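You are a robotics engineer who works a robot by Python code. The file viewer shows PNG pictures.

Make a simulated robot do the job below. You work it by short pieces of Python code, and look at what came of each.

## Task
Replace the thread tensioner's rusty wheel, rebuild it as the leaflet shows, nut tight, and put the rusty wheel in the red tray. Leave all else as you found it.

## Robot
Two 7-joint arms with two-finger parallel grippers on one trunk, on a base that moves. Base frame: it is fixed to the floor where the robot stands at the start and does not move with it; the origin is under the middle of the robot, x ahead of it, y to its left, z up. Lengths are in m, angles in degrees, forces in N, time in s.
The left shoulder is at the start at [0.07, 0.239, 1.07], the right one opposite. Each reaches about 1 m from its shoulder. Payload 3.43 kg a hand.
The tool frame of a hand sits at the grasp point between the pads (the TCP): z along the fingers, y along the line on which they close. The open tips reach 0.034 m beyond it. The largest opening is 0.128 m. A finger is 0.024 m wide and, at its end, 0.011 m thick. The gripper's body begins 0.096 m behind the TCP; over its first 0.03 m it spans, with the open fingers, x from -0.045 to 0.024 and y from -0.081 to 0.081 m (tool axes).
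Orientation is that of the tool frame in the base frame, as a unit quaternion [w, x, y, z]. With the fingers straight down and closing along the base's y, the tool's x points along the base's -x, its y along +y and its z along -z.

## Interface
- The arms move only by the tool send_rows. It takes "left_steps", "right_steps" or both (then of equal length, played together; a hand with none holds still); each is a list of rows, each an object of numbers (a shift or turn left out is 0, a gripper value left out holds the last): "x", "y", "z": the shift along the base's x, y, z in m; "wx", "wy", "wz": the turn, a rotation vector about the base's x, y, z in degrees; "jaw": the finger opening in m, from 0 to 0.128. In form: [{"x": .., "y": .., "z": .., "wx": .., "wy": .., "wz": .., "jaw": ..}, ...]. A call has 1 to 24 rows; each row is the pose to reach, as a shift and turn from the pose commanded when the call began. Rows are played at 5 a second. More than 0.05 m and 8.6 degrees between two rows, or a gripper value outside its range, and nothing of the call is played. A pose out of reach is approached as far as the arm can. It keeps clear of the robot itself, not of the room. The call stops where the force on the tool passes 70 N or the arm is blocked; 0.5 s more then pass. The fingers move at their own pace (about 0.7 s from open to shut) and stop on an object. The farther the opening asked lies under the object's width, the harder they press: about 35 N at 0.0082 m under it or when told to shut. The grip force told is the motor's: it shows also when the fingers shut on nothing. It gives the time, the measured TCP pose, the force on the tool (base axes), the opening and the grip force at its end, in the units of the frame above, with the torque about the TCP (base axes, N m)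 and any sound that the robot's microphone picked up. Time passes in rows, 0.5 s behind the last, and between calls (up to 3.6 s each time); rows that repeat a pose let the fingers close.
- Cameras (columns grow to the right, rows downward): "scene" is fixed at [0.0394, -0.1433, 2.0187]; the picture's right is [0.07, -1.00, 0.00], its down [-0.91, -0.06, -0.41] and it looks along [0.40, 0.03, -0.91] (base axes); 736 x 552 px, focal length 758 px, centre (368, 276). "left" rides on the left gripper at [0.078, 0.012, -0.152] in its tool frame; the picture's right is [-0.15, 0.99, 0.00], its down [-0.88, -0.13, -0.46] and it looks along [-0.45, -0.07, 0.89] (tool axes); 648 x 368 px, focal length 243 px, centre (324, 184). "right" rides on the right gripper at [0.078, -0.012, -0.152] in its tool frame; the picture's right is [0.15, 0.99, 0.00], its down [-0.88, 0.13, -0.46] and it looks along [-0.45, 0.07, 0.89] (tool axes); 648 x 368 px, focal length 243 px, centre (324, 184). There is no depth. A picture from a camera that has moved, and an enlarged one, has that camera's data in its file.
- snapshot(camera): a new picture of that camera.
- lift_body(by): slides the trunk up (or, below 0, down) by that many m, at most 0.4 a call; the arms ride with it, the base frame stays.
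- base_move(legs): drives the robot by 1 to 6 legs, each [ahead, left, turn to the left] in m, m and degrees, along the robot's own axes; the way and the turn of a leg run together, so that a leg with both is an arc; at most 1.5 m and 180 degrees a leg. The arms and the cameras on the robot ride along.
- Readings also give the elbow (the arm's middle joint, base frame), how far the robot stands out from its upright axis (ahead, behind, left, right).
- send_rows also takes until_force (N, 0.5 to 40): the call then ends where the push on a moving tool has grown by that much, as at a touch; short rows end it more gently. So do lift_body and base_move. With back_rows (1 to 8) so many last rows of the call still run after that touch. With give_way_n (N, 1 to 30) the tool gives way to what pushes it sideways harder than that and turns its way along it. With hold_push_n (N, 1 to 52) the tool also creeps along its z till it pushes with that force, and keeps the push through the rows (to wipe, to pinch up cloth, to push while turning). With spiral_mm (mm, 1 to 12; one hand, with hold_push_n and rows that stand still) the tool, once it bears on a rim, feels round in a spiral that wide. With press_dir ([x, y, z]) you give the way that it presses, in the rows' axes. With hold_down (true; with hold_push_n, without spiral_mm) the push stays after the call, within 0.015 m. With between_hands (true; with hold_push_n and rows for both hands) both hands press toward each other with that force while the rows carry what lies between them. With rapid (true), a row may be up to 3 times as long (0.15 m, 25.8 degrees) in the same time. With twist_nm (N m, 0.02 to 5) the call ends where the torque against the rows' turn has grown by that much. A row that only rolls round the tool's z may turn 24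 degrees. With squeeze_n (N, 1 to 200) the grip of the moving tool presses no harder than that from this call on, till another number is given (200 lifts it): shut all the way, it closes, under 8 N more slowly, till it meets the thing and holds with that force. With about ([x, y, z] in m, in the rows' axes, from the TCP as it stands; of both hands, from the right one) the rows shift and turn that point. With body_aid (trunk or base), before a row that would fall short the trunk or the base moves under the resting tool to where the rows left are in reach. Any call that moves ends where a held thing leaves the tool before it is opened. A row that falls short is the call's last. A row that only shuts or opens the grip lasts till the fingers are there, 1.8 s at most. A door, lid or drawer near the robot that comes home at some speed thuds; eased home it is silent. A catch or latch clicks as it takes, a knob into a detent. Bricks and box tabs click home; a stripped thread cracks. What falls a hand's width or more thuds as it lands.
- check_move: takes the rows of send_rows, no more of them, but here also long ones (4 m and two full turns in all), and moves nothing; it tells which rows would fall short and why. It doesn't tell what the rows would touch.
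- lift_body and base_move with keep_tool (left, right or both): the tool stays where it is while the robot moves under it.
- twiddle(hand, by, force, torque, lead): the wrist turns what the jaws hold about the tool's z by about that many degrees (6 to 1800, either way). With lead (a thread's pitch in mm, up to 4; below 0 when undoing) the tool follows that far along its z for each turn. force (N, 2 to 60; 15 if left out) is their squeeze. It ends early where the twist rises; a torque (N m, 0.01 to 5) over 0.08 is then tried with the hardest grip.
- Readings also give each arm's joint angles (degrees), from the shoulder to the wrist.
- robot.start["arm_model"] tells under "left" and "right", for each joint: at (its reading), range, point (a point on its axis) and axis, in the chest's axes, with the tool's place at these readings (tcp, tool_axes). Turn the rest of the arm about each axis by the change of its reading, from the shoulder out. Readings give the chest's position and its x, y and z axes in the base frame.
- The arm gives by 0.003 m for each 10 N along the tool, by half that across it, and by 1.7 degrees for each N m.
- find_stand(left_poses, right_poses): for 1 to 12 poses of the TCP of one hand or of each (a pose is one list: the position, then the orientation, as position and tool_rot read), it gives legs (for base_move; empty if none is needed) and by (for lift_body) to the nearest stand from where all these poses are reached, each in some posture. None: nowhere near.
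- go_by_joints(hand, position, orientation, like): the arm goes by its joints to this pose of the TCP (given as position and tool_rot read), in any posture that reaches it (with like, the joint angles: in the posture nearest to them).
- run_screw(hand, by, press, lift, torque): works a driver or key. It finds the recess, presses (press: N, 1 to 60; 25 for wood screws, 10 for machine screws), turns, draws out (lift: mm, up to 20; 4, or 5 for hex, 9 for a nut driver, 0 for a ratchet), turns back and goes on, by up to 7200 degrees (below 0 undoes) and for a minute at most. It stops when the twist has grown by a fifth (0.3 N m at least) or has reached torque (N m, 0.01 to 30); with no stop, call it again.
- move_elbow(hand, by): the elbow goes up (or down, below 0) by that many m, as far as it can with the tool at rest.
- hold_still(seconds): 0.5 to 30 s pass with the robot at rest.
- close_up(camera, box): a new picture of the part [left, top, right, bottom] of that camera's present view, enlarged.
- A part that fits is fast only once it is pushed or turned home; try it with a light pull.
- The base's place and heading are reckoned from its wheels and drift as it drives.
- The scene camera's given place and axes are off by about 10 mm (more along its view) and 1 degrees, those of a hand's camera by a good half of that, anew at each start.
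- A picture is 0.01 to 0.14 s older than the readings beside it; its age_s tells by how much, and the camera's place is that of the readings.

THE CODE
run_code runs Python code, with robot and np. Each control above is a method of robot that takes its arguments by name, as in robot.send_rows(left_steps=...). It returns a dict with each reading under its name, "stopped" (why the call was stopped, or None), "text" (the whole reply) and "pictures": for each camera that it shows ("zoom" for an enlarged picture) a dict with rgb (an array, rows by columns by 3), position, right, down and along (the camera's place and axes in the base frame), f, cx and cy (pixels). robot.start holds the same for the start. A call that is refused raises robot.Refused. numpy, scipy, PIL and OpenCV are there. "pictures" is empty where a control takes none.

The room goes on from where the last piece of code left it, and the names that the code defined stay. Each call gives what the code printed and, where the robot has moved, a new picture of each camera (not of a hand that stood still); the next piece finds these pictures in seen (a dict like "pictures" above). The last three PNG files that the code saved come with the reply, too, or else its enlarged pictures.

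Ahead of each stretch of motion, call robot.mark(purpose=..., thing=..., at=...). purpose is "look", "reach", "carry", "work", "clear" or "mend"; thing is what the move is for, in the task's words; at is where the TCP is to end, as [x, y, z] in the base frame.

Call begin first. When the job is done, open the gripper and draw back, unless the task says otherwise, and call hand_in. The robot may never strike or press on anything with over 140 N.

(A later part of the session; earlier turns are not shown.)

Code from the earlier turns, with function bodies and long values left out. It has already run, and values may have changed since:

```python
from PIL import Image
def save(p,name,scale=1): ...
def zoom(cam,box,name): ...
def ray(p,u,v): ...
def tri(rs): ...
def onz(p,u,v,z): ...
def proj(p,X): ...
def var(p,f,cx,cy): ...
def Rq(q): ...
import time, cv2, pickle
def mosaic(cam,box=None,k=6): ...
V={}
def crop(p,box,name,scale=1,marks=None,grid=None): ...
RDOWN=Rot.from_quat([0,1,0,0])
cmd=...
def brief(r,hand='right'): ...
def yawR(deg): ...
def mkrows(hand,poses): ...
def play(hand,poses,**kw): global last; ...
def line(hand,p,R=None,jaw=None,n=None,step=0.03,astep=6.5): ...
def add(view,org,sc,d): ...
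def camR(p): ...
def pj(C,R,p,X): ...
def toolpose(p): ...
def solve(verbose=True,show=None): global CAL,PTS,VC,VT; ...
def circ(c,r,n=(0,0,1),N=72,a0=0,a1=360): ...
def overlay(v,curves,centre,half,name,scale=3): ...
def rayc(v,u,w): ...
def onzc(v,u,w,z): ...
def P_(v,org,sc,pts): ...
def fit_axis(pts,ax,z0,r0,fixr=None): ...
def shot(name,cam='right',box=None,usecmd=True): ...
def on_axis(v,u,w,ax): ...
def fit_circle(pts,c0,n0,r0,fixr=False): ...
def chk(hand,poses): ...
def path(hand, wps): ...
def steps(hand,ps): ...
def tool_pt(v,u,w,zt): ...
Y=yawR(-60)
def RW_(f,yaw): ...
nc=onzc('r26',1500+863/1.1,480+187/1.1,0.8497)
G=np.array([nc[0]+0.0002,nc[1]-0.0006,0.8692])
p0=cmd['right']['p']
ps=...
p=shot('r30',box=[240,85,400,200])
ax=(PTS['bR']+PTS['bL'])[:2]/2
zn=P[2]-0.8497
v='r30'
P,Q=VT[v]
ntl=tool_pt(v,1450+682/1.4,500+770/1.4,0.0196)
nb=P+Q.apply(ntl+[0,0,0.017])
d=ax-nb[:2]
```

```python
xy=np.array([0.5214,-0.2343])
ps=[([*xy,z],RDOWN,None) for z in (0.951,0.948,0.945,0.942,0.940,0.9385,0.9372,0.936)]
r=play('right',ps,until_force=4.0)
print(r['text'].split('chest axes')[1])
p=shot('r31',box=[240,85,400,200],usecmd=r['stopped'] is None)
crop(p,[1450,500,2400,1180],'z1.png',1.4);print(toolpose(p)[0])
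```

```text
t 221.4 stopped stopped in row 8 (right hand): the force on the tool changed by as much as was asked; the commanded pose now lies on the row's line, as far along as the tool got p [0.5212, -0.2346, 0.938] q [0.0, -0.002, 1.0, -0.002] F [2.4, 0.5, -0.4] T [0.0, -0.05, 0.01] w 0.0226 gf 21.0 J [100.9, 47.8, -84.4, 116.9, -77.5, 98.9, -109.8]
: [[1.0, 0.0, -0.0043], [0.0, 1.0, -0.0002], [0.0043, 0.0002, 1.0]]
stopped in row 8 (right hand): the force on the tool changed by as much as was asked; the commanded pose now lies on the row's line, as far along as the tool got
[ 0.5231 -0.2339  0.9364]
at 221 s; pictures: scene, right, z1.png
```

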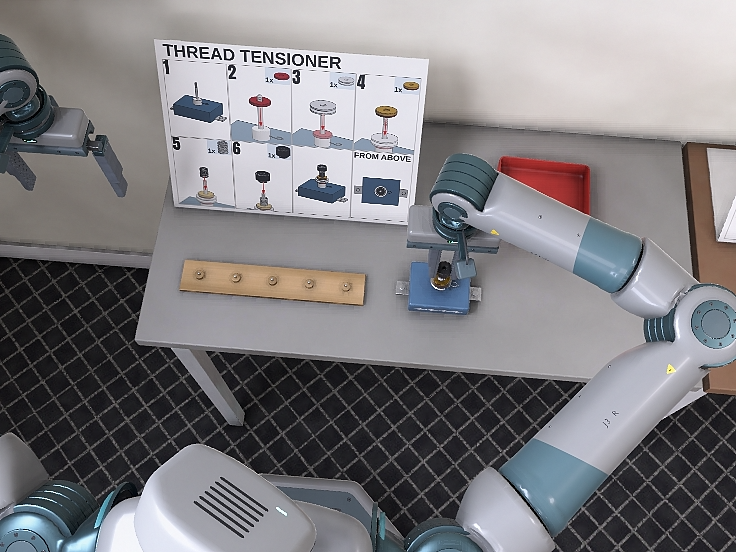

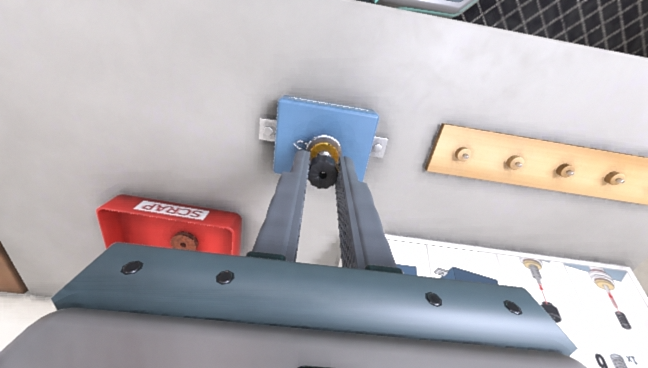

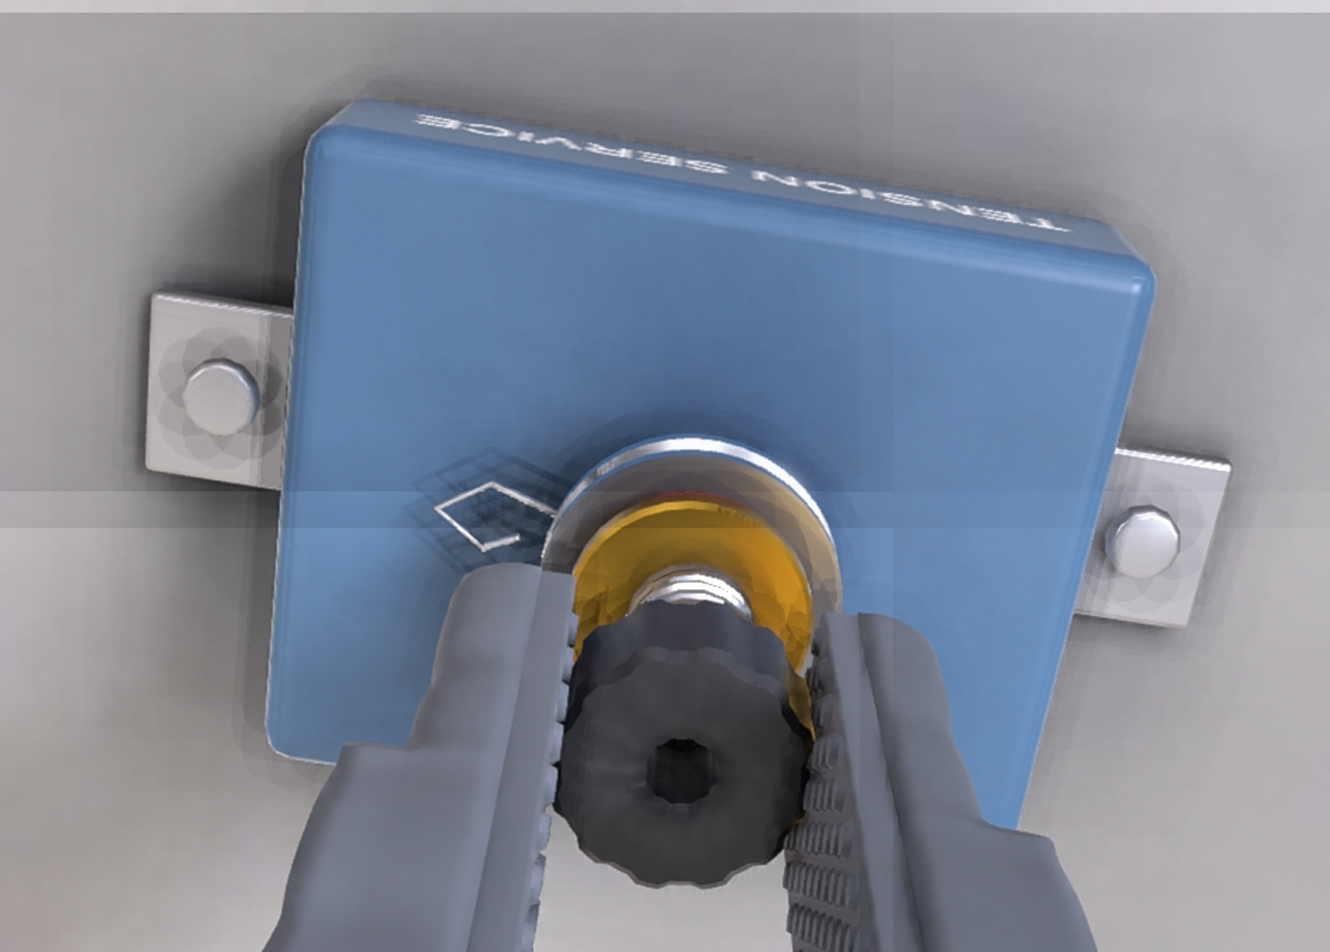

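```python
add('r31',(1450,500),1.4,dict(bR=(221,398),bL=(1143,543),h0=(435,509),hn=(492,483),hf=(483,549),tRn=(153,294),tRf=(146,467),tLn=(1232,464),tLf=(1189,628)))
solve(verbose=False);ax=(PTS['bR']+PTS['bL'])[:2]/2
v='r31';P,Q=VT[v];print(P,(Q*RDOWN.inv()).as_rotvec(degrees=True))
print('nut top',on_axis(v,1450+681/1.4,500+771/1.4,ax),'start',on_axis('r3',1450+676/1.4,400+905/1.4,ax))
print('axis in tool',Q.inv().apply(np.array([*ax,0.91])-P)*1e3)
```

```text
[ 0.5223 -0.2346  0.9363] [-0.2766 -0.0019  0.2063]
nut top (np.float64(0.9182418073945372), array([0.3022, 0.0078])) start (np.float64(0.9140988995666665), array([-0.3816, -0.0089]))
axis in tool [ 0.268  -0.0355 26.2867]
at 221 s; pictures: none, as the robot has not moved
```

```python
robot.mark(purpose='work',thing='nut',at=[0.522,-0.2347,0.932])
r=robot.twiddle(hand='right',by=1800,force=20,torque=0.4,lead=1.0);last=r
brief(r);print(r['text'].split('chest axes')[1])
p=shot('r32',box=[240,70,410,240],usecmd=False)
crop(p,[1450,420,2450,1440],'z1.png',1.2);print(toolpose(p)[0],(toolpose(p)[1]*RDOWN.inv()).as_rotvec(degrees=True))
```

```text
t 279.6 stopped None p [0.5217, -0.234, 0.9331] q [-0.003, 0.711, -0.703, -0.001] F [0.4, -0.7, -0.8] T [0.01, 0.01, 0.01] w 0.0355 gf 0.0 J [86.8, 45.6, -65.2, 117.0, -81.8, 110.6, 161.7]
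: [[1.0, 0.0, -0.004], [0.0, 1.0, -0.0003], [0.004, 0.0003, 1.0]]
fingers rolled: 1170.0
strokes: 7
[ 0.5227 -0.2352  0.9324] [ 0.0273 -0.3637 90.7162]
at 280 s; pictures: scene, right, z1.png
```

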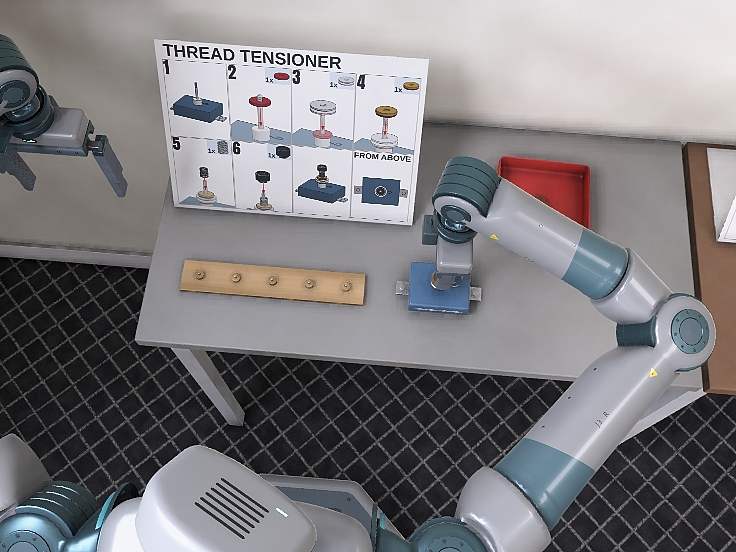

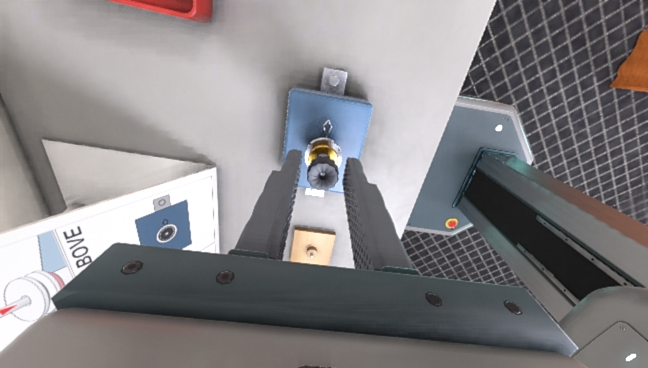

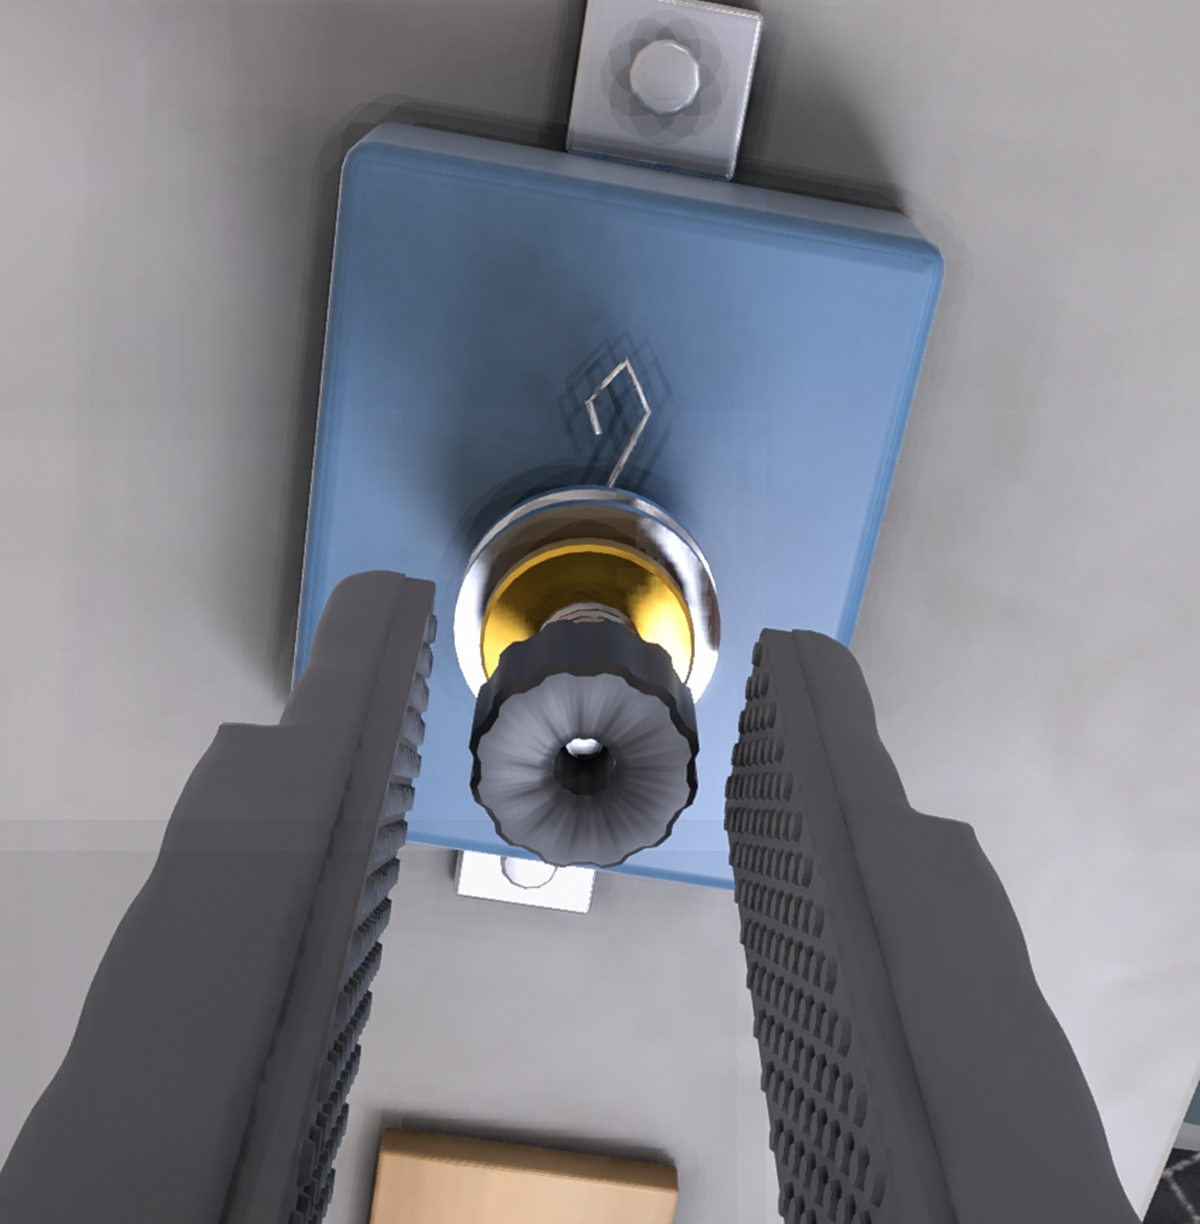

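```python
add('r32',(1450,420),1.2,dict(bR=(665,78),h0=(627,361),hn=(649,411),hf=(589,403),tRn=(764,16),tLn=(588,912),tLf=(457,895)))
solve(verbose=False);ax=(PTS['bR']+PTS['bL'])[:2]/2
v='r32';P,Q=VT[v];print(P,(Q*RDOWN.inv()).as_rotvec(degrees=True))
print('nut top',on_axis(v,1450+584/1.2,420+767/1.2,ax),'start',on_axis('r3',1450+676/1.4,400+905/1.4,ax))
print('axis in tool',Q.inv().apply(np.array([*ax,0.91])-P)*1e3)
```

```text
[ 0.5222 -0.2354  0.9325] [ 0.0578 -0.3616 90.7277]
nut top (np.float64(0.9150085450065927), array([0.4696, 0.0109])) start (np.float64(0.914143499429987), array([-0.4283, -0.0101]))
axis in tool [-0.6457  0.1492 22.5453]
at 280 s; pictures: none, as the robot has not moved
```

```python
r=robot.twiddle(hand='right',by=720,force=20,torque=0.4,lead=1.0);last=r
brief(r);print(r['text'].split('chest axes')[1])
p=shot('r33',box=[240,60,410,240],usecmd=False)
crop(p,[1450,360,2450,1440],'z1.png',1.1);print(toolpose(p)[0],(toolpose(p)[1]*RDOWN.inv()).as_rotvec(degrees=True))
```

```text
t 309.6 stopped the twist at the wrist rose to the torque asked for p [0.5206, -0.2345, 0.9333] q [0.003, 0.929, 0.371, -0.001] F [-0.1, 0.4, 0.7] T [-0.02, 0.0, -0.02] w 0.0356 gf 0.1 J [82.3, 43.3, -58.9, 116.8, -83.5, 115.8, 29.8]
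: [[1.0, 0.0, -0.004], [0.0, 1.0, -0.0003], [0.004, 0.0003, 1.0]]
fingers rolled: 272.0
strokes: 4
stopped: the twist at the wrist rose to the torque asked for
[ 0.5228 -0.2344  0.9315] [  -0.1221   -0.5392 -136.5667]
at 310 s; pictures: scene, right, z1.png
```

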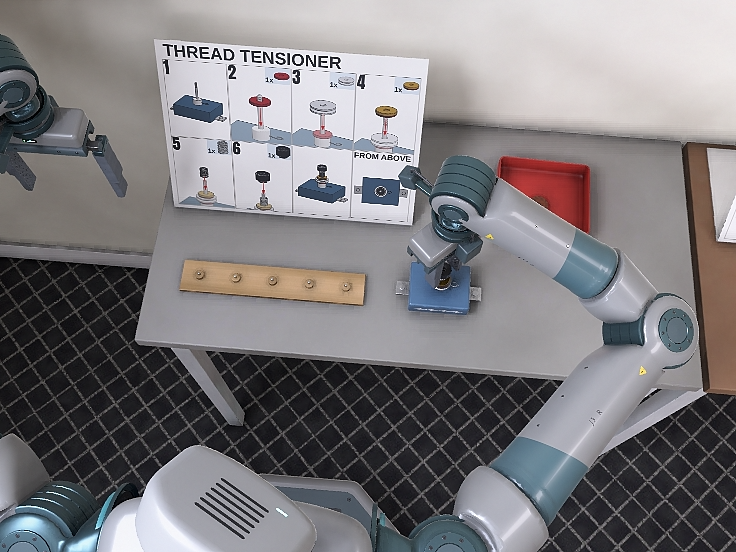

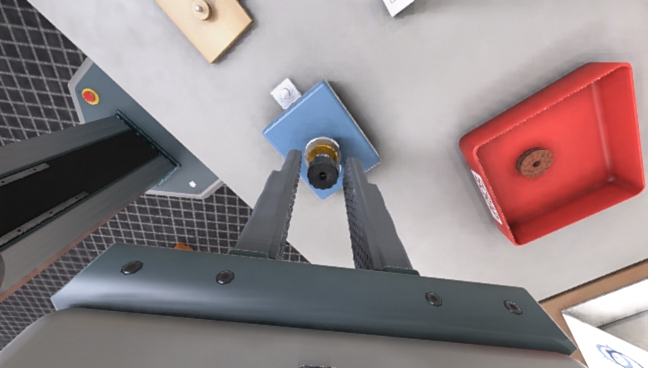

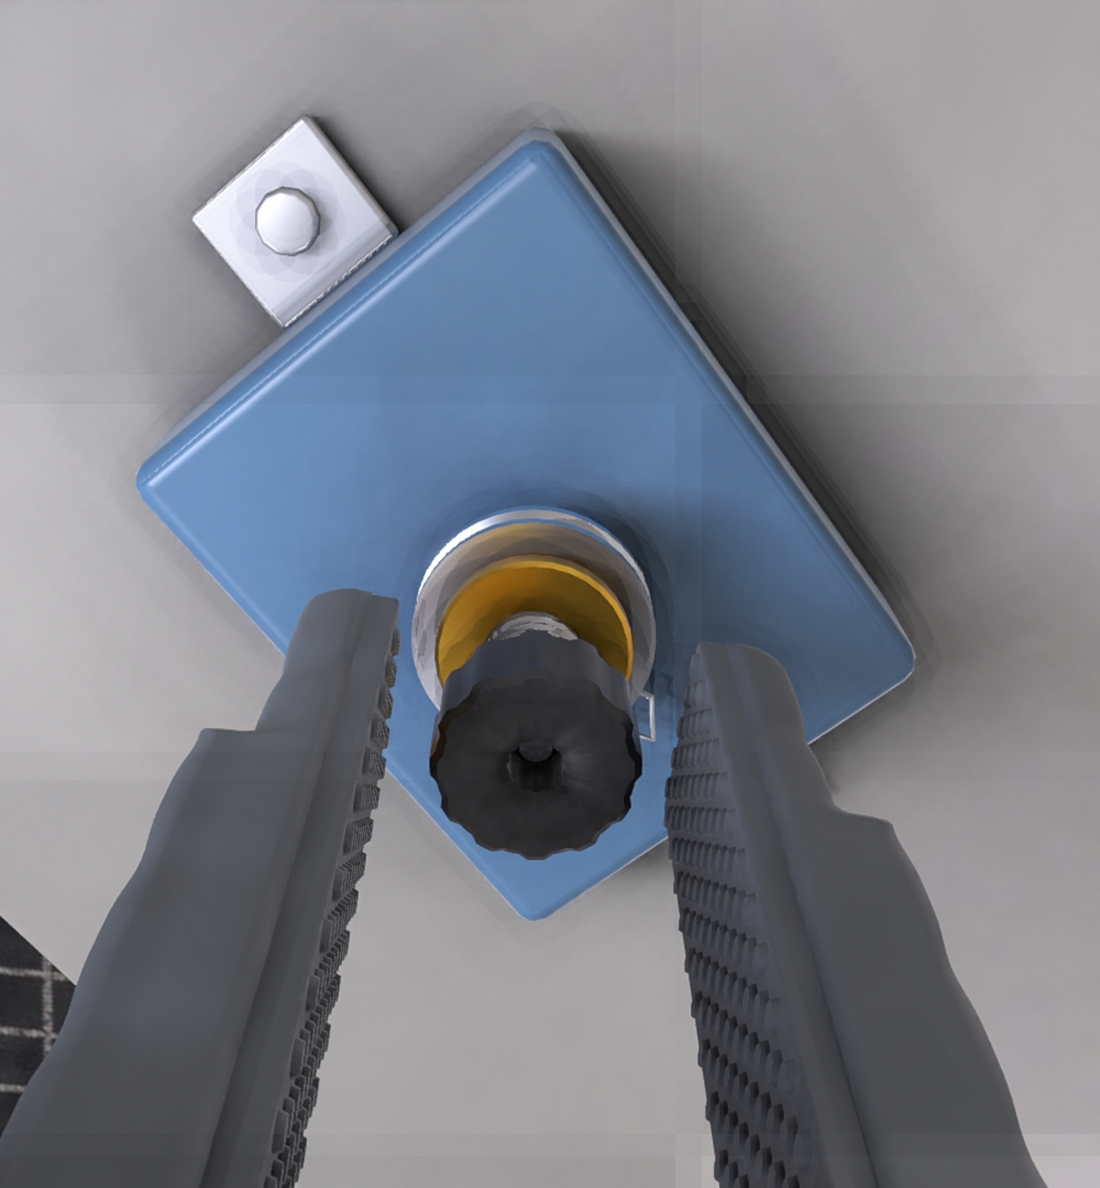

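```python
add('r33',(1450,360),1.1,dict(bL=(287,221),tLf=(305,116),tLn=(191,218),h0=(653,740),hf=(652,694)))
solve(verbose=False);ax=(PTS['bR']+PTS['bL'])[:2]/2
v='r33';P,Q=VT[v];print(P,(Q*RDOWN.inv()).as_rotvec(degrees=True))
print('nut top',on_axis(v,1450+535/1.1,360+767/1.1,ax),'start',on_axis('r3',1450+676/1.4,400+905/1.4,ax))
overlay(v,[circ([*ax,0.9141],0.0032,N=24),circ([*ax,0.9134],0.0125),circ(PTS['post'],0.002,N=16),circ([*ax,0.8737],0.017),circ([*ax,0.8805],0.0133)],[*ax,0.895],(140,180),'z1.png',3)
overlay('r3',[circ([*ax,0.9141],0.0032,N=24),circ([*ax,0.9134],0.0125),circ(PTS['post'],0.002,N=16),circ([*ax,0.8737],0.017),circ([*ax,0.8805],0.0133)],[*ax,0.895],(140,180),'z2.png',3)
```

```text
[ 0.5223 -0.2342  0.9327] [  -0.1214   -0.5025 -136.5191]
nut top (np.float64(0.9152130658864415), array([0.5537, 0.0012])) start (np.float64(0.9142426775920685), array([-0.3823, -0.0089]))
z1.png r33 origin [1797, 815] scale 3
z2.png r3 origin [1793, 809] scale 3
at 310 s; pictures: z1.png, z2.png
```

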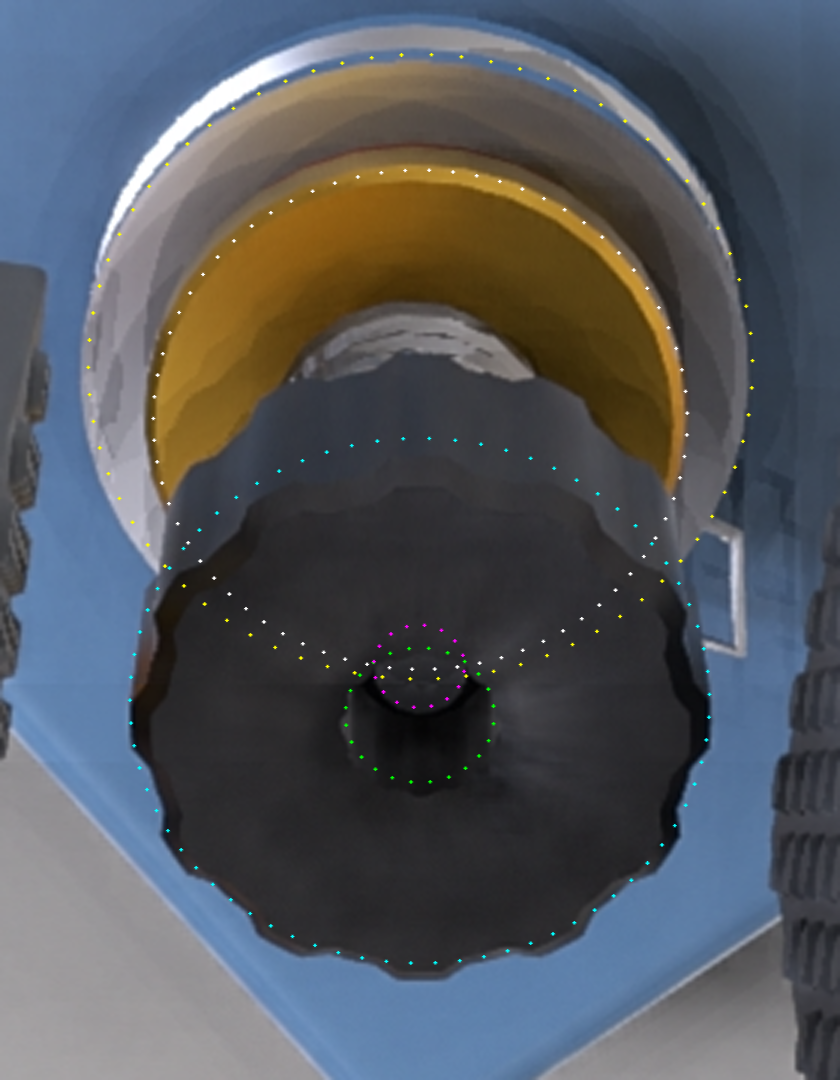

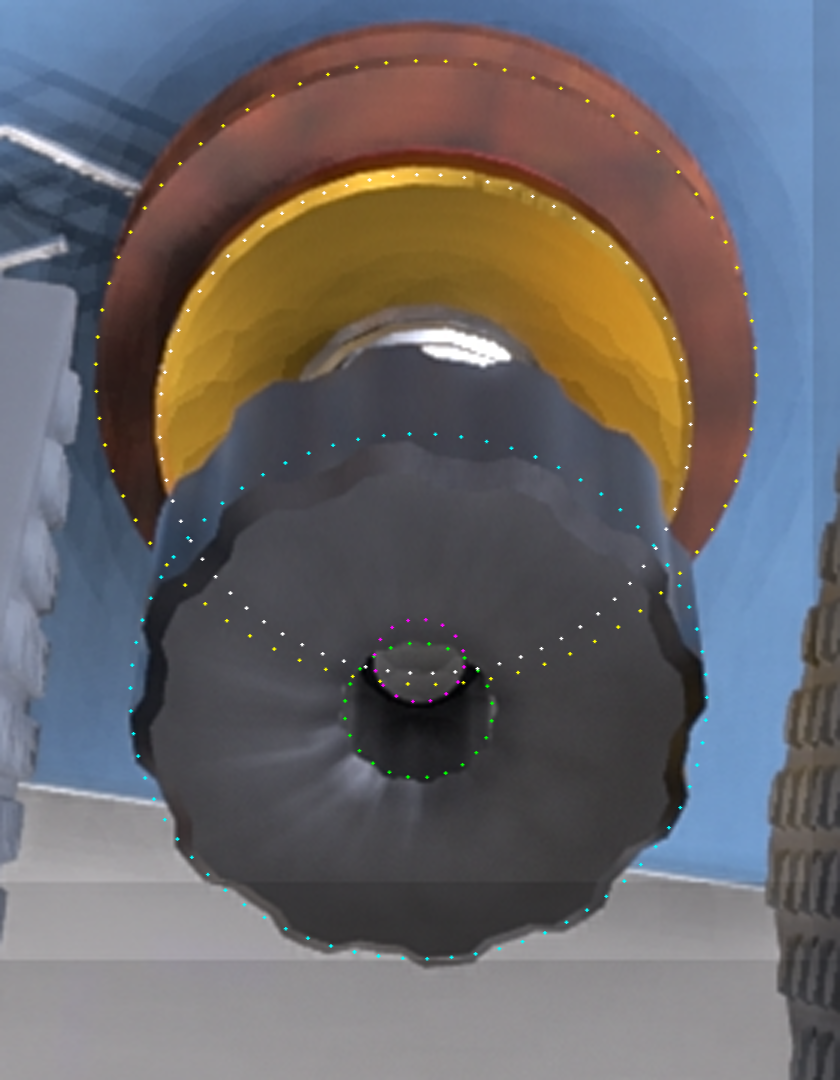

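```python
tiles=[]
for v,c in (('r3',(1450+676/1.4,400+905/1.4)),('r4',(1450+681/1.4,500+772/1.4)),('r32',(1450+584/1.2,420+767/1.2)),('r33',(1450+535/1.1,360+767/1.1))):
    l,t=int(c[0])-36,int(c[1])-36
    im=V[v]['rgb'][t:t+72,l:l+72].astype(np.float32)
    im=np.clip((im/110)**0.7*255,0,255).astype(np.uint8)
    tiles.append(cv2.resize(im,None,fx=8,fy=8,interpolation=cv2.INTER_CUBIC))
    g=V[v]['rgb'][t:t+72,l+33:l+40].astype(float).mean((1,2));print(v,l,t,np.round(g[8:66]).astype(int).tolist())
Image.fromarray(np.vstack([np.hstack(tiles[:2]),np.hstack(tiles[2:])])).save('z1.png')
```

```text
r3 1896 1010 [64, 61, 60, 59, 61, 68, 74, 77, 75, 72, 70, 67, 64, 62, 66, 70, 76, 74, 72, 70, 67, 64, 62, 64, 57, 23, 6, 18, 18, 16, 14, 16, 18, 22, 25, 27, 31, 34, 36, 37, 37, 38, 38, 38, 38, 38, 38, 37, 37, 38, 42, 63, 81, 80, 77, 75, 74, 72]
r4 1900 1015 [51, 50, 49, 50, 49, 39, 31, 29, 27, 31, 33, 31, 27, 25, 32, 32, 30, 28, 20, 7, 8, 18, 18, 19, 20, 19, 20, 20, 22, 22, 25, 27, 28, 28, 28, 28, 28, 28, 27, 27, 27, 27, 28, 28, 28, 29, 28, 29, 29, 29, 44, 67, 67, 64, 65, 65, 63, 61]
r32 1900 1023 [72, 66, 62, 53, 85, 186, 255, 254, 250, 251, 244, 218, 200, 175, 159, 130, 119, 58, 14, 17, 16, 14, 9, 7, 9, 10, 10, 10, 11, 12, 12, 16, 19, 21, 24, 25, 26, 26, 27, 27, 27, 27, 28, 28, 27, 27, 28, 27, 27, 26, 27, 40, 46, 46, 46, 47, 47, 48]
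r33 1900 1021 [40, 40, 40, 40, 44, 46, 46, 43, 42, 41, 40, 38, 36, 41, 39, 40, 38, 35, 33, 32, 31, 30, 30, 19, 6, 6, 7, 7, 7, 7, 8, 9, 10, 12, 14, 17, 19, 21, 21, 21, 21, 22, 21, 22, 21, 21, 20, 21, 21, 20, 22, 31, 39, 38, 38, 37, 38, 38]
at 310 s; pictures: z1.png
```

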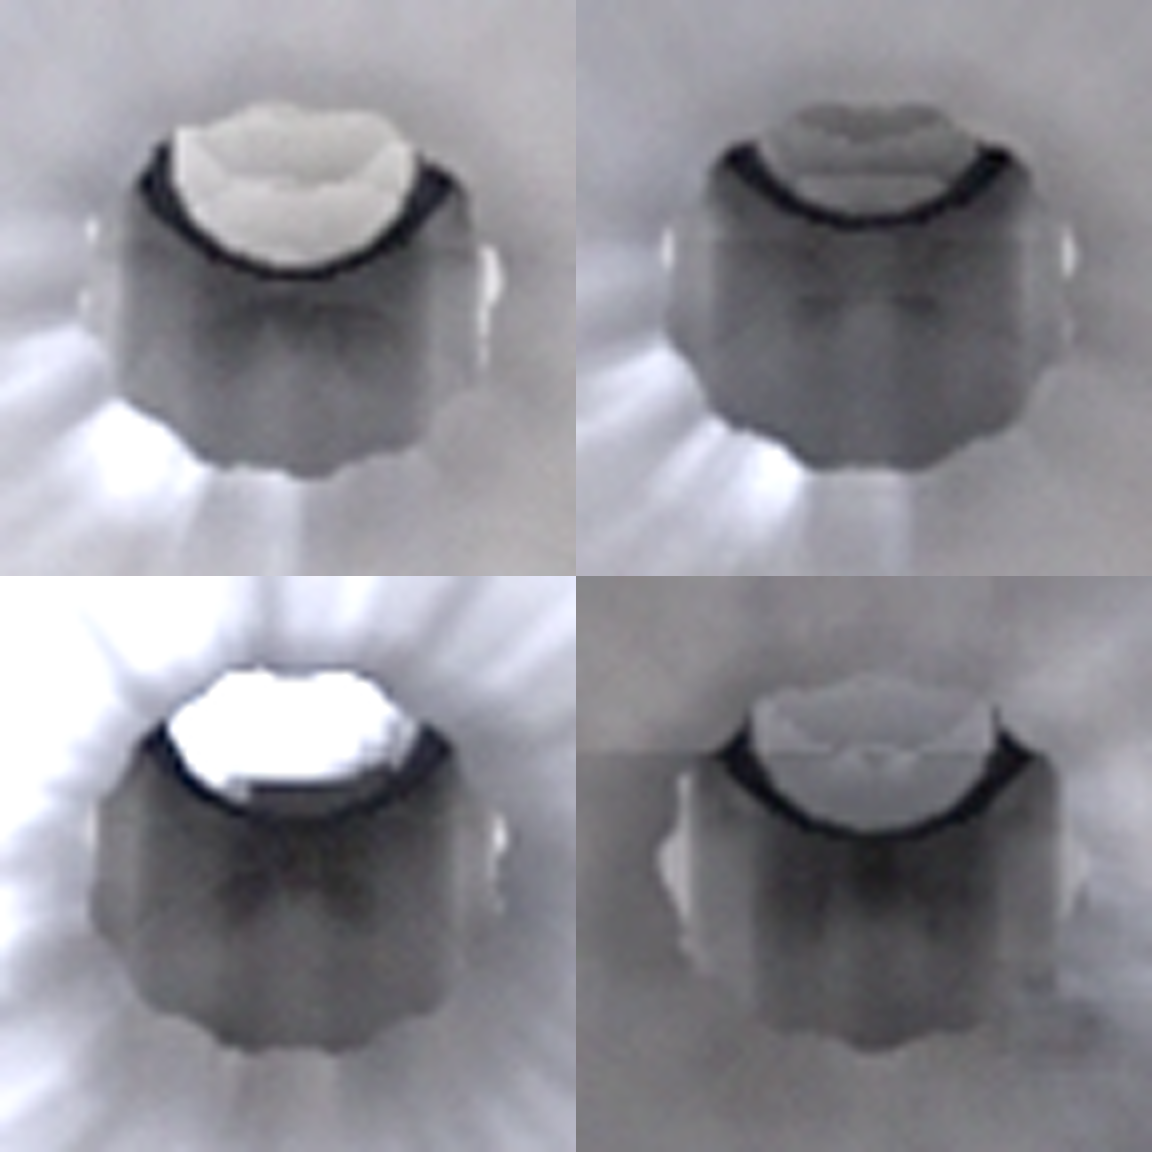

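```python
R_=Rq(last['right_tool_rot']);cmd['right'].update(p=np.array([0.5222,-0.2343,0.9322]),R=R_,jaw=0.0356)
p0=cmd['right']['p']
ps=path('right',[(4,p0+[0,0,0.035],R_,0.05),(7,[0.505,-0.28,0.995],R_,0.06),(12,[0.45,-0.40,1.0],R_,0.07)]);steps('right',ps)
t=robot.check_move(right_steps=mkrows('right',ps))['text'];print(t)
if 'every row is in reach' in t:
    robot.mark(purpose='clear',thing='thread tensioner',at=[0.45,-0.40,1.0])
    r=play('right',ps)
    V['s1']=mosaic('scene',[380,150,600,325])
    a=V['s0']['rgb'][1520:1800,2520:2800];b=V['s1']['rgb'][1520:1800,2520:2800]
    Image.fromarray(cv2.resize(np.hstack([a,b]),None,fx=2.6,fy=2.6,interpolation=cv2.INTER_CUBIC)).save('z1.png')
    a=V['s0']['rgb'][900:1500,2900:3620];b=V['s1']['rgb'][900:1500,2900:3620]
    Image.fromarray(np.hstack([a,b])).save('z2.png')
```

```text
max step 0.03436253153906865 1.3890585706231514e-17
every row is in reach
t 312.5 stopped None p [0.4499, -0.4009, 1.0004] q [0.003, 0.928, 0.371, 0.0] F [-0.2, 0.2, -0.7] T [0.03, 0.03, -0.02] w 0.0695 gf 0.1 J [110.8, 70.3, -82.8, 119.6, -70.3, 109.5, 9.5]
at 313 s; pictures: scene, right, z1.png, z2.png
```

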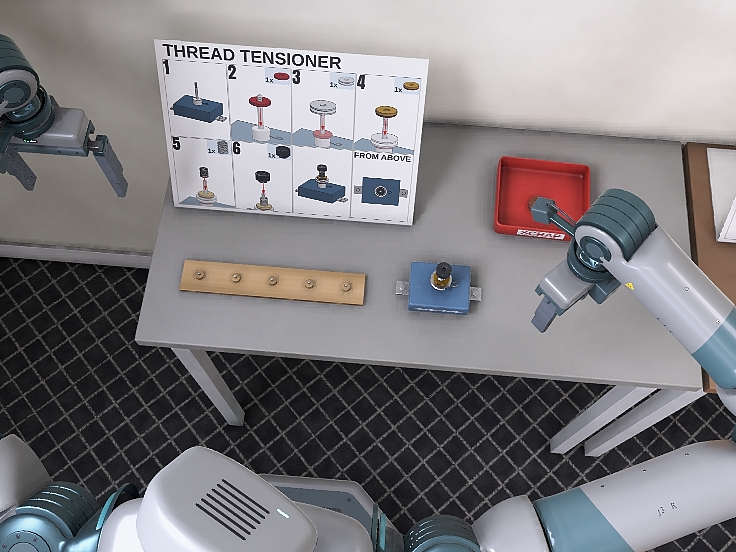

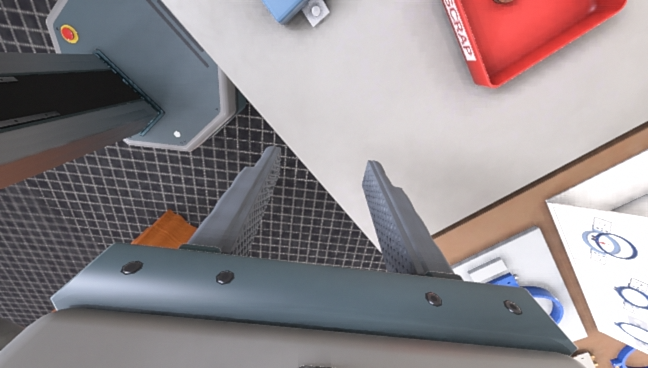

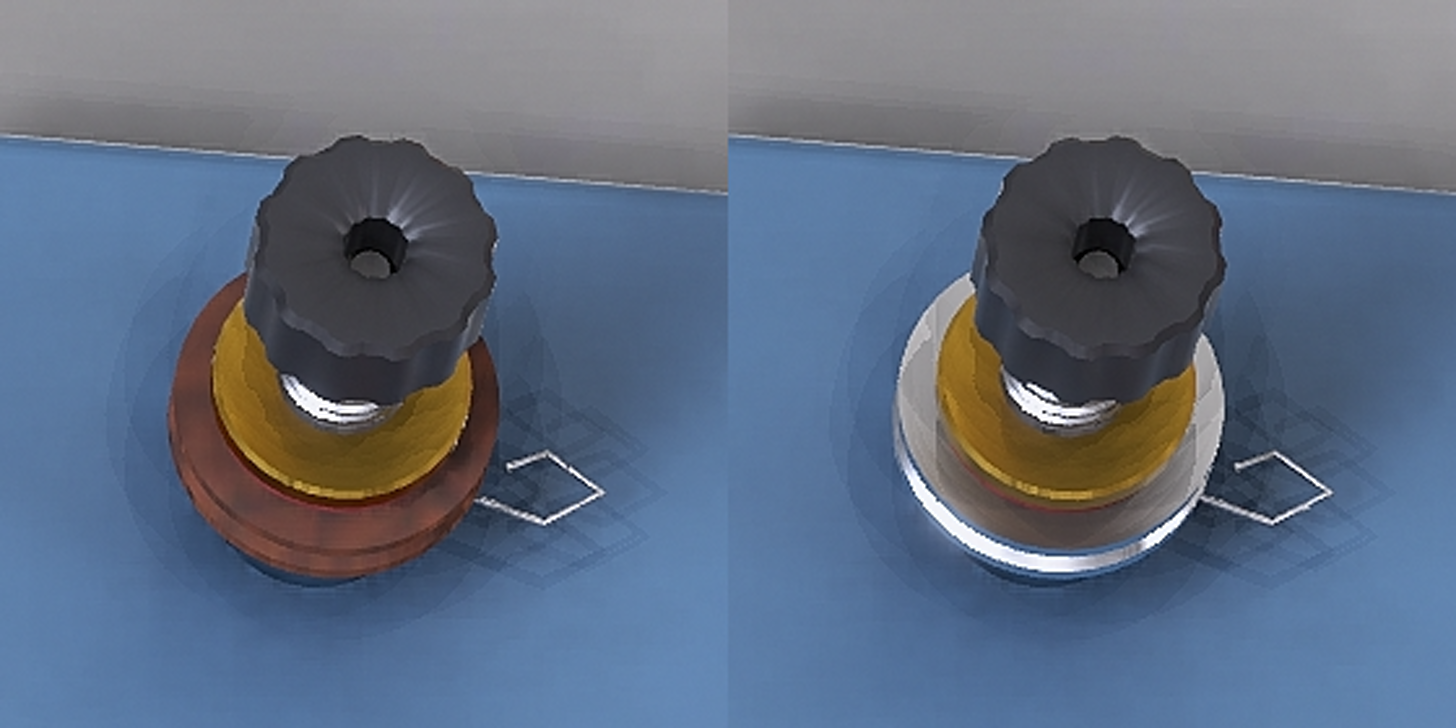

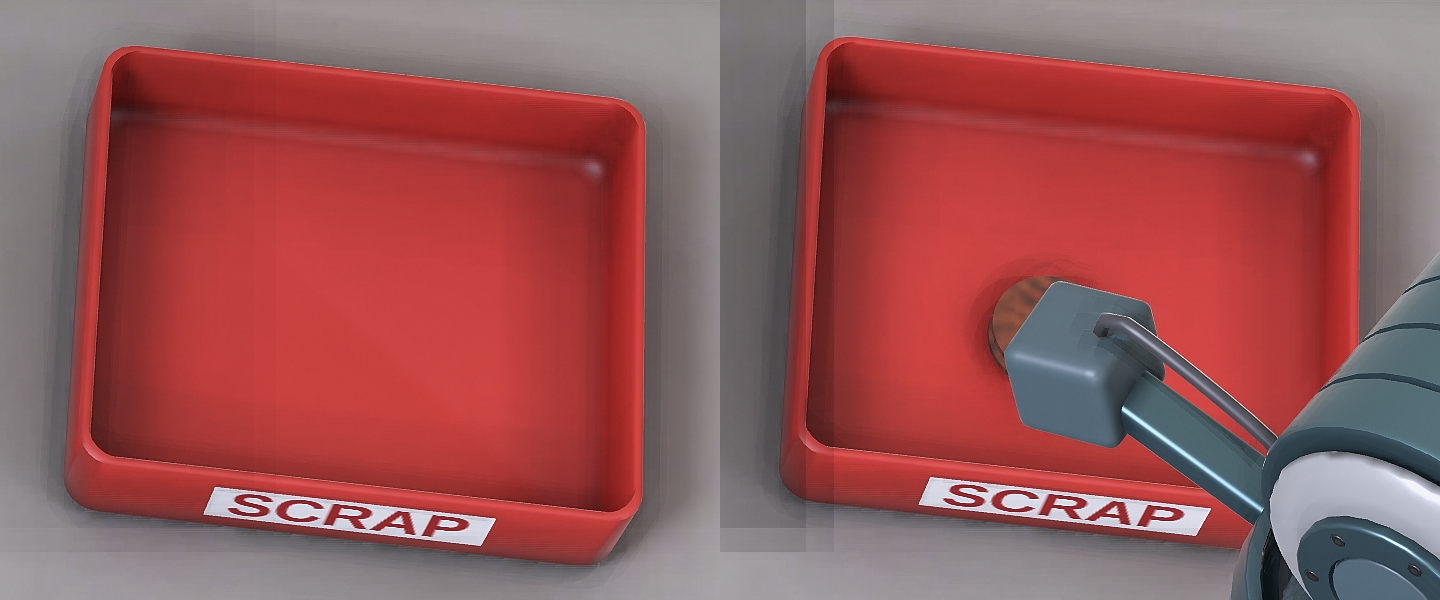

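Request:
hand_in()

```text
Handed in.
```

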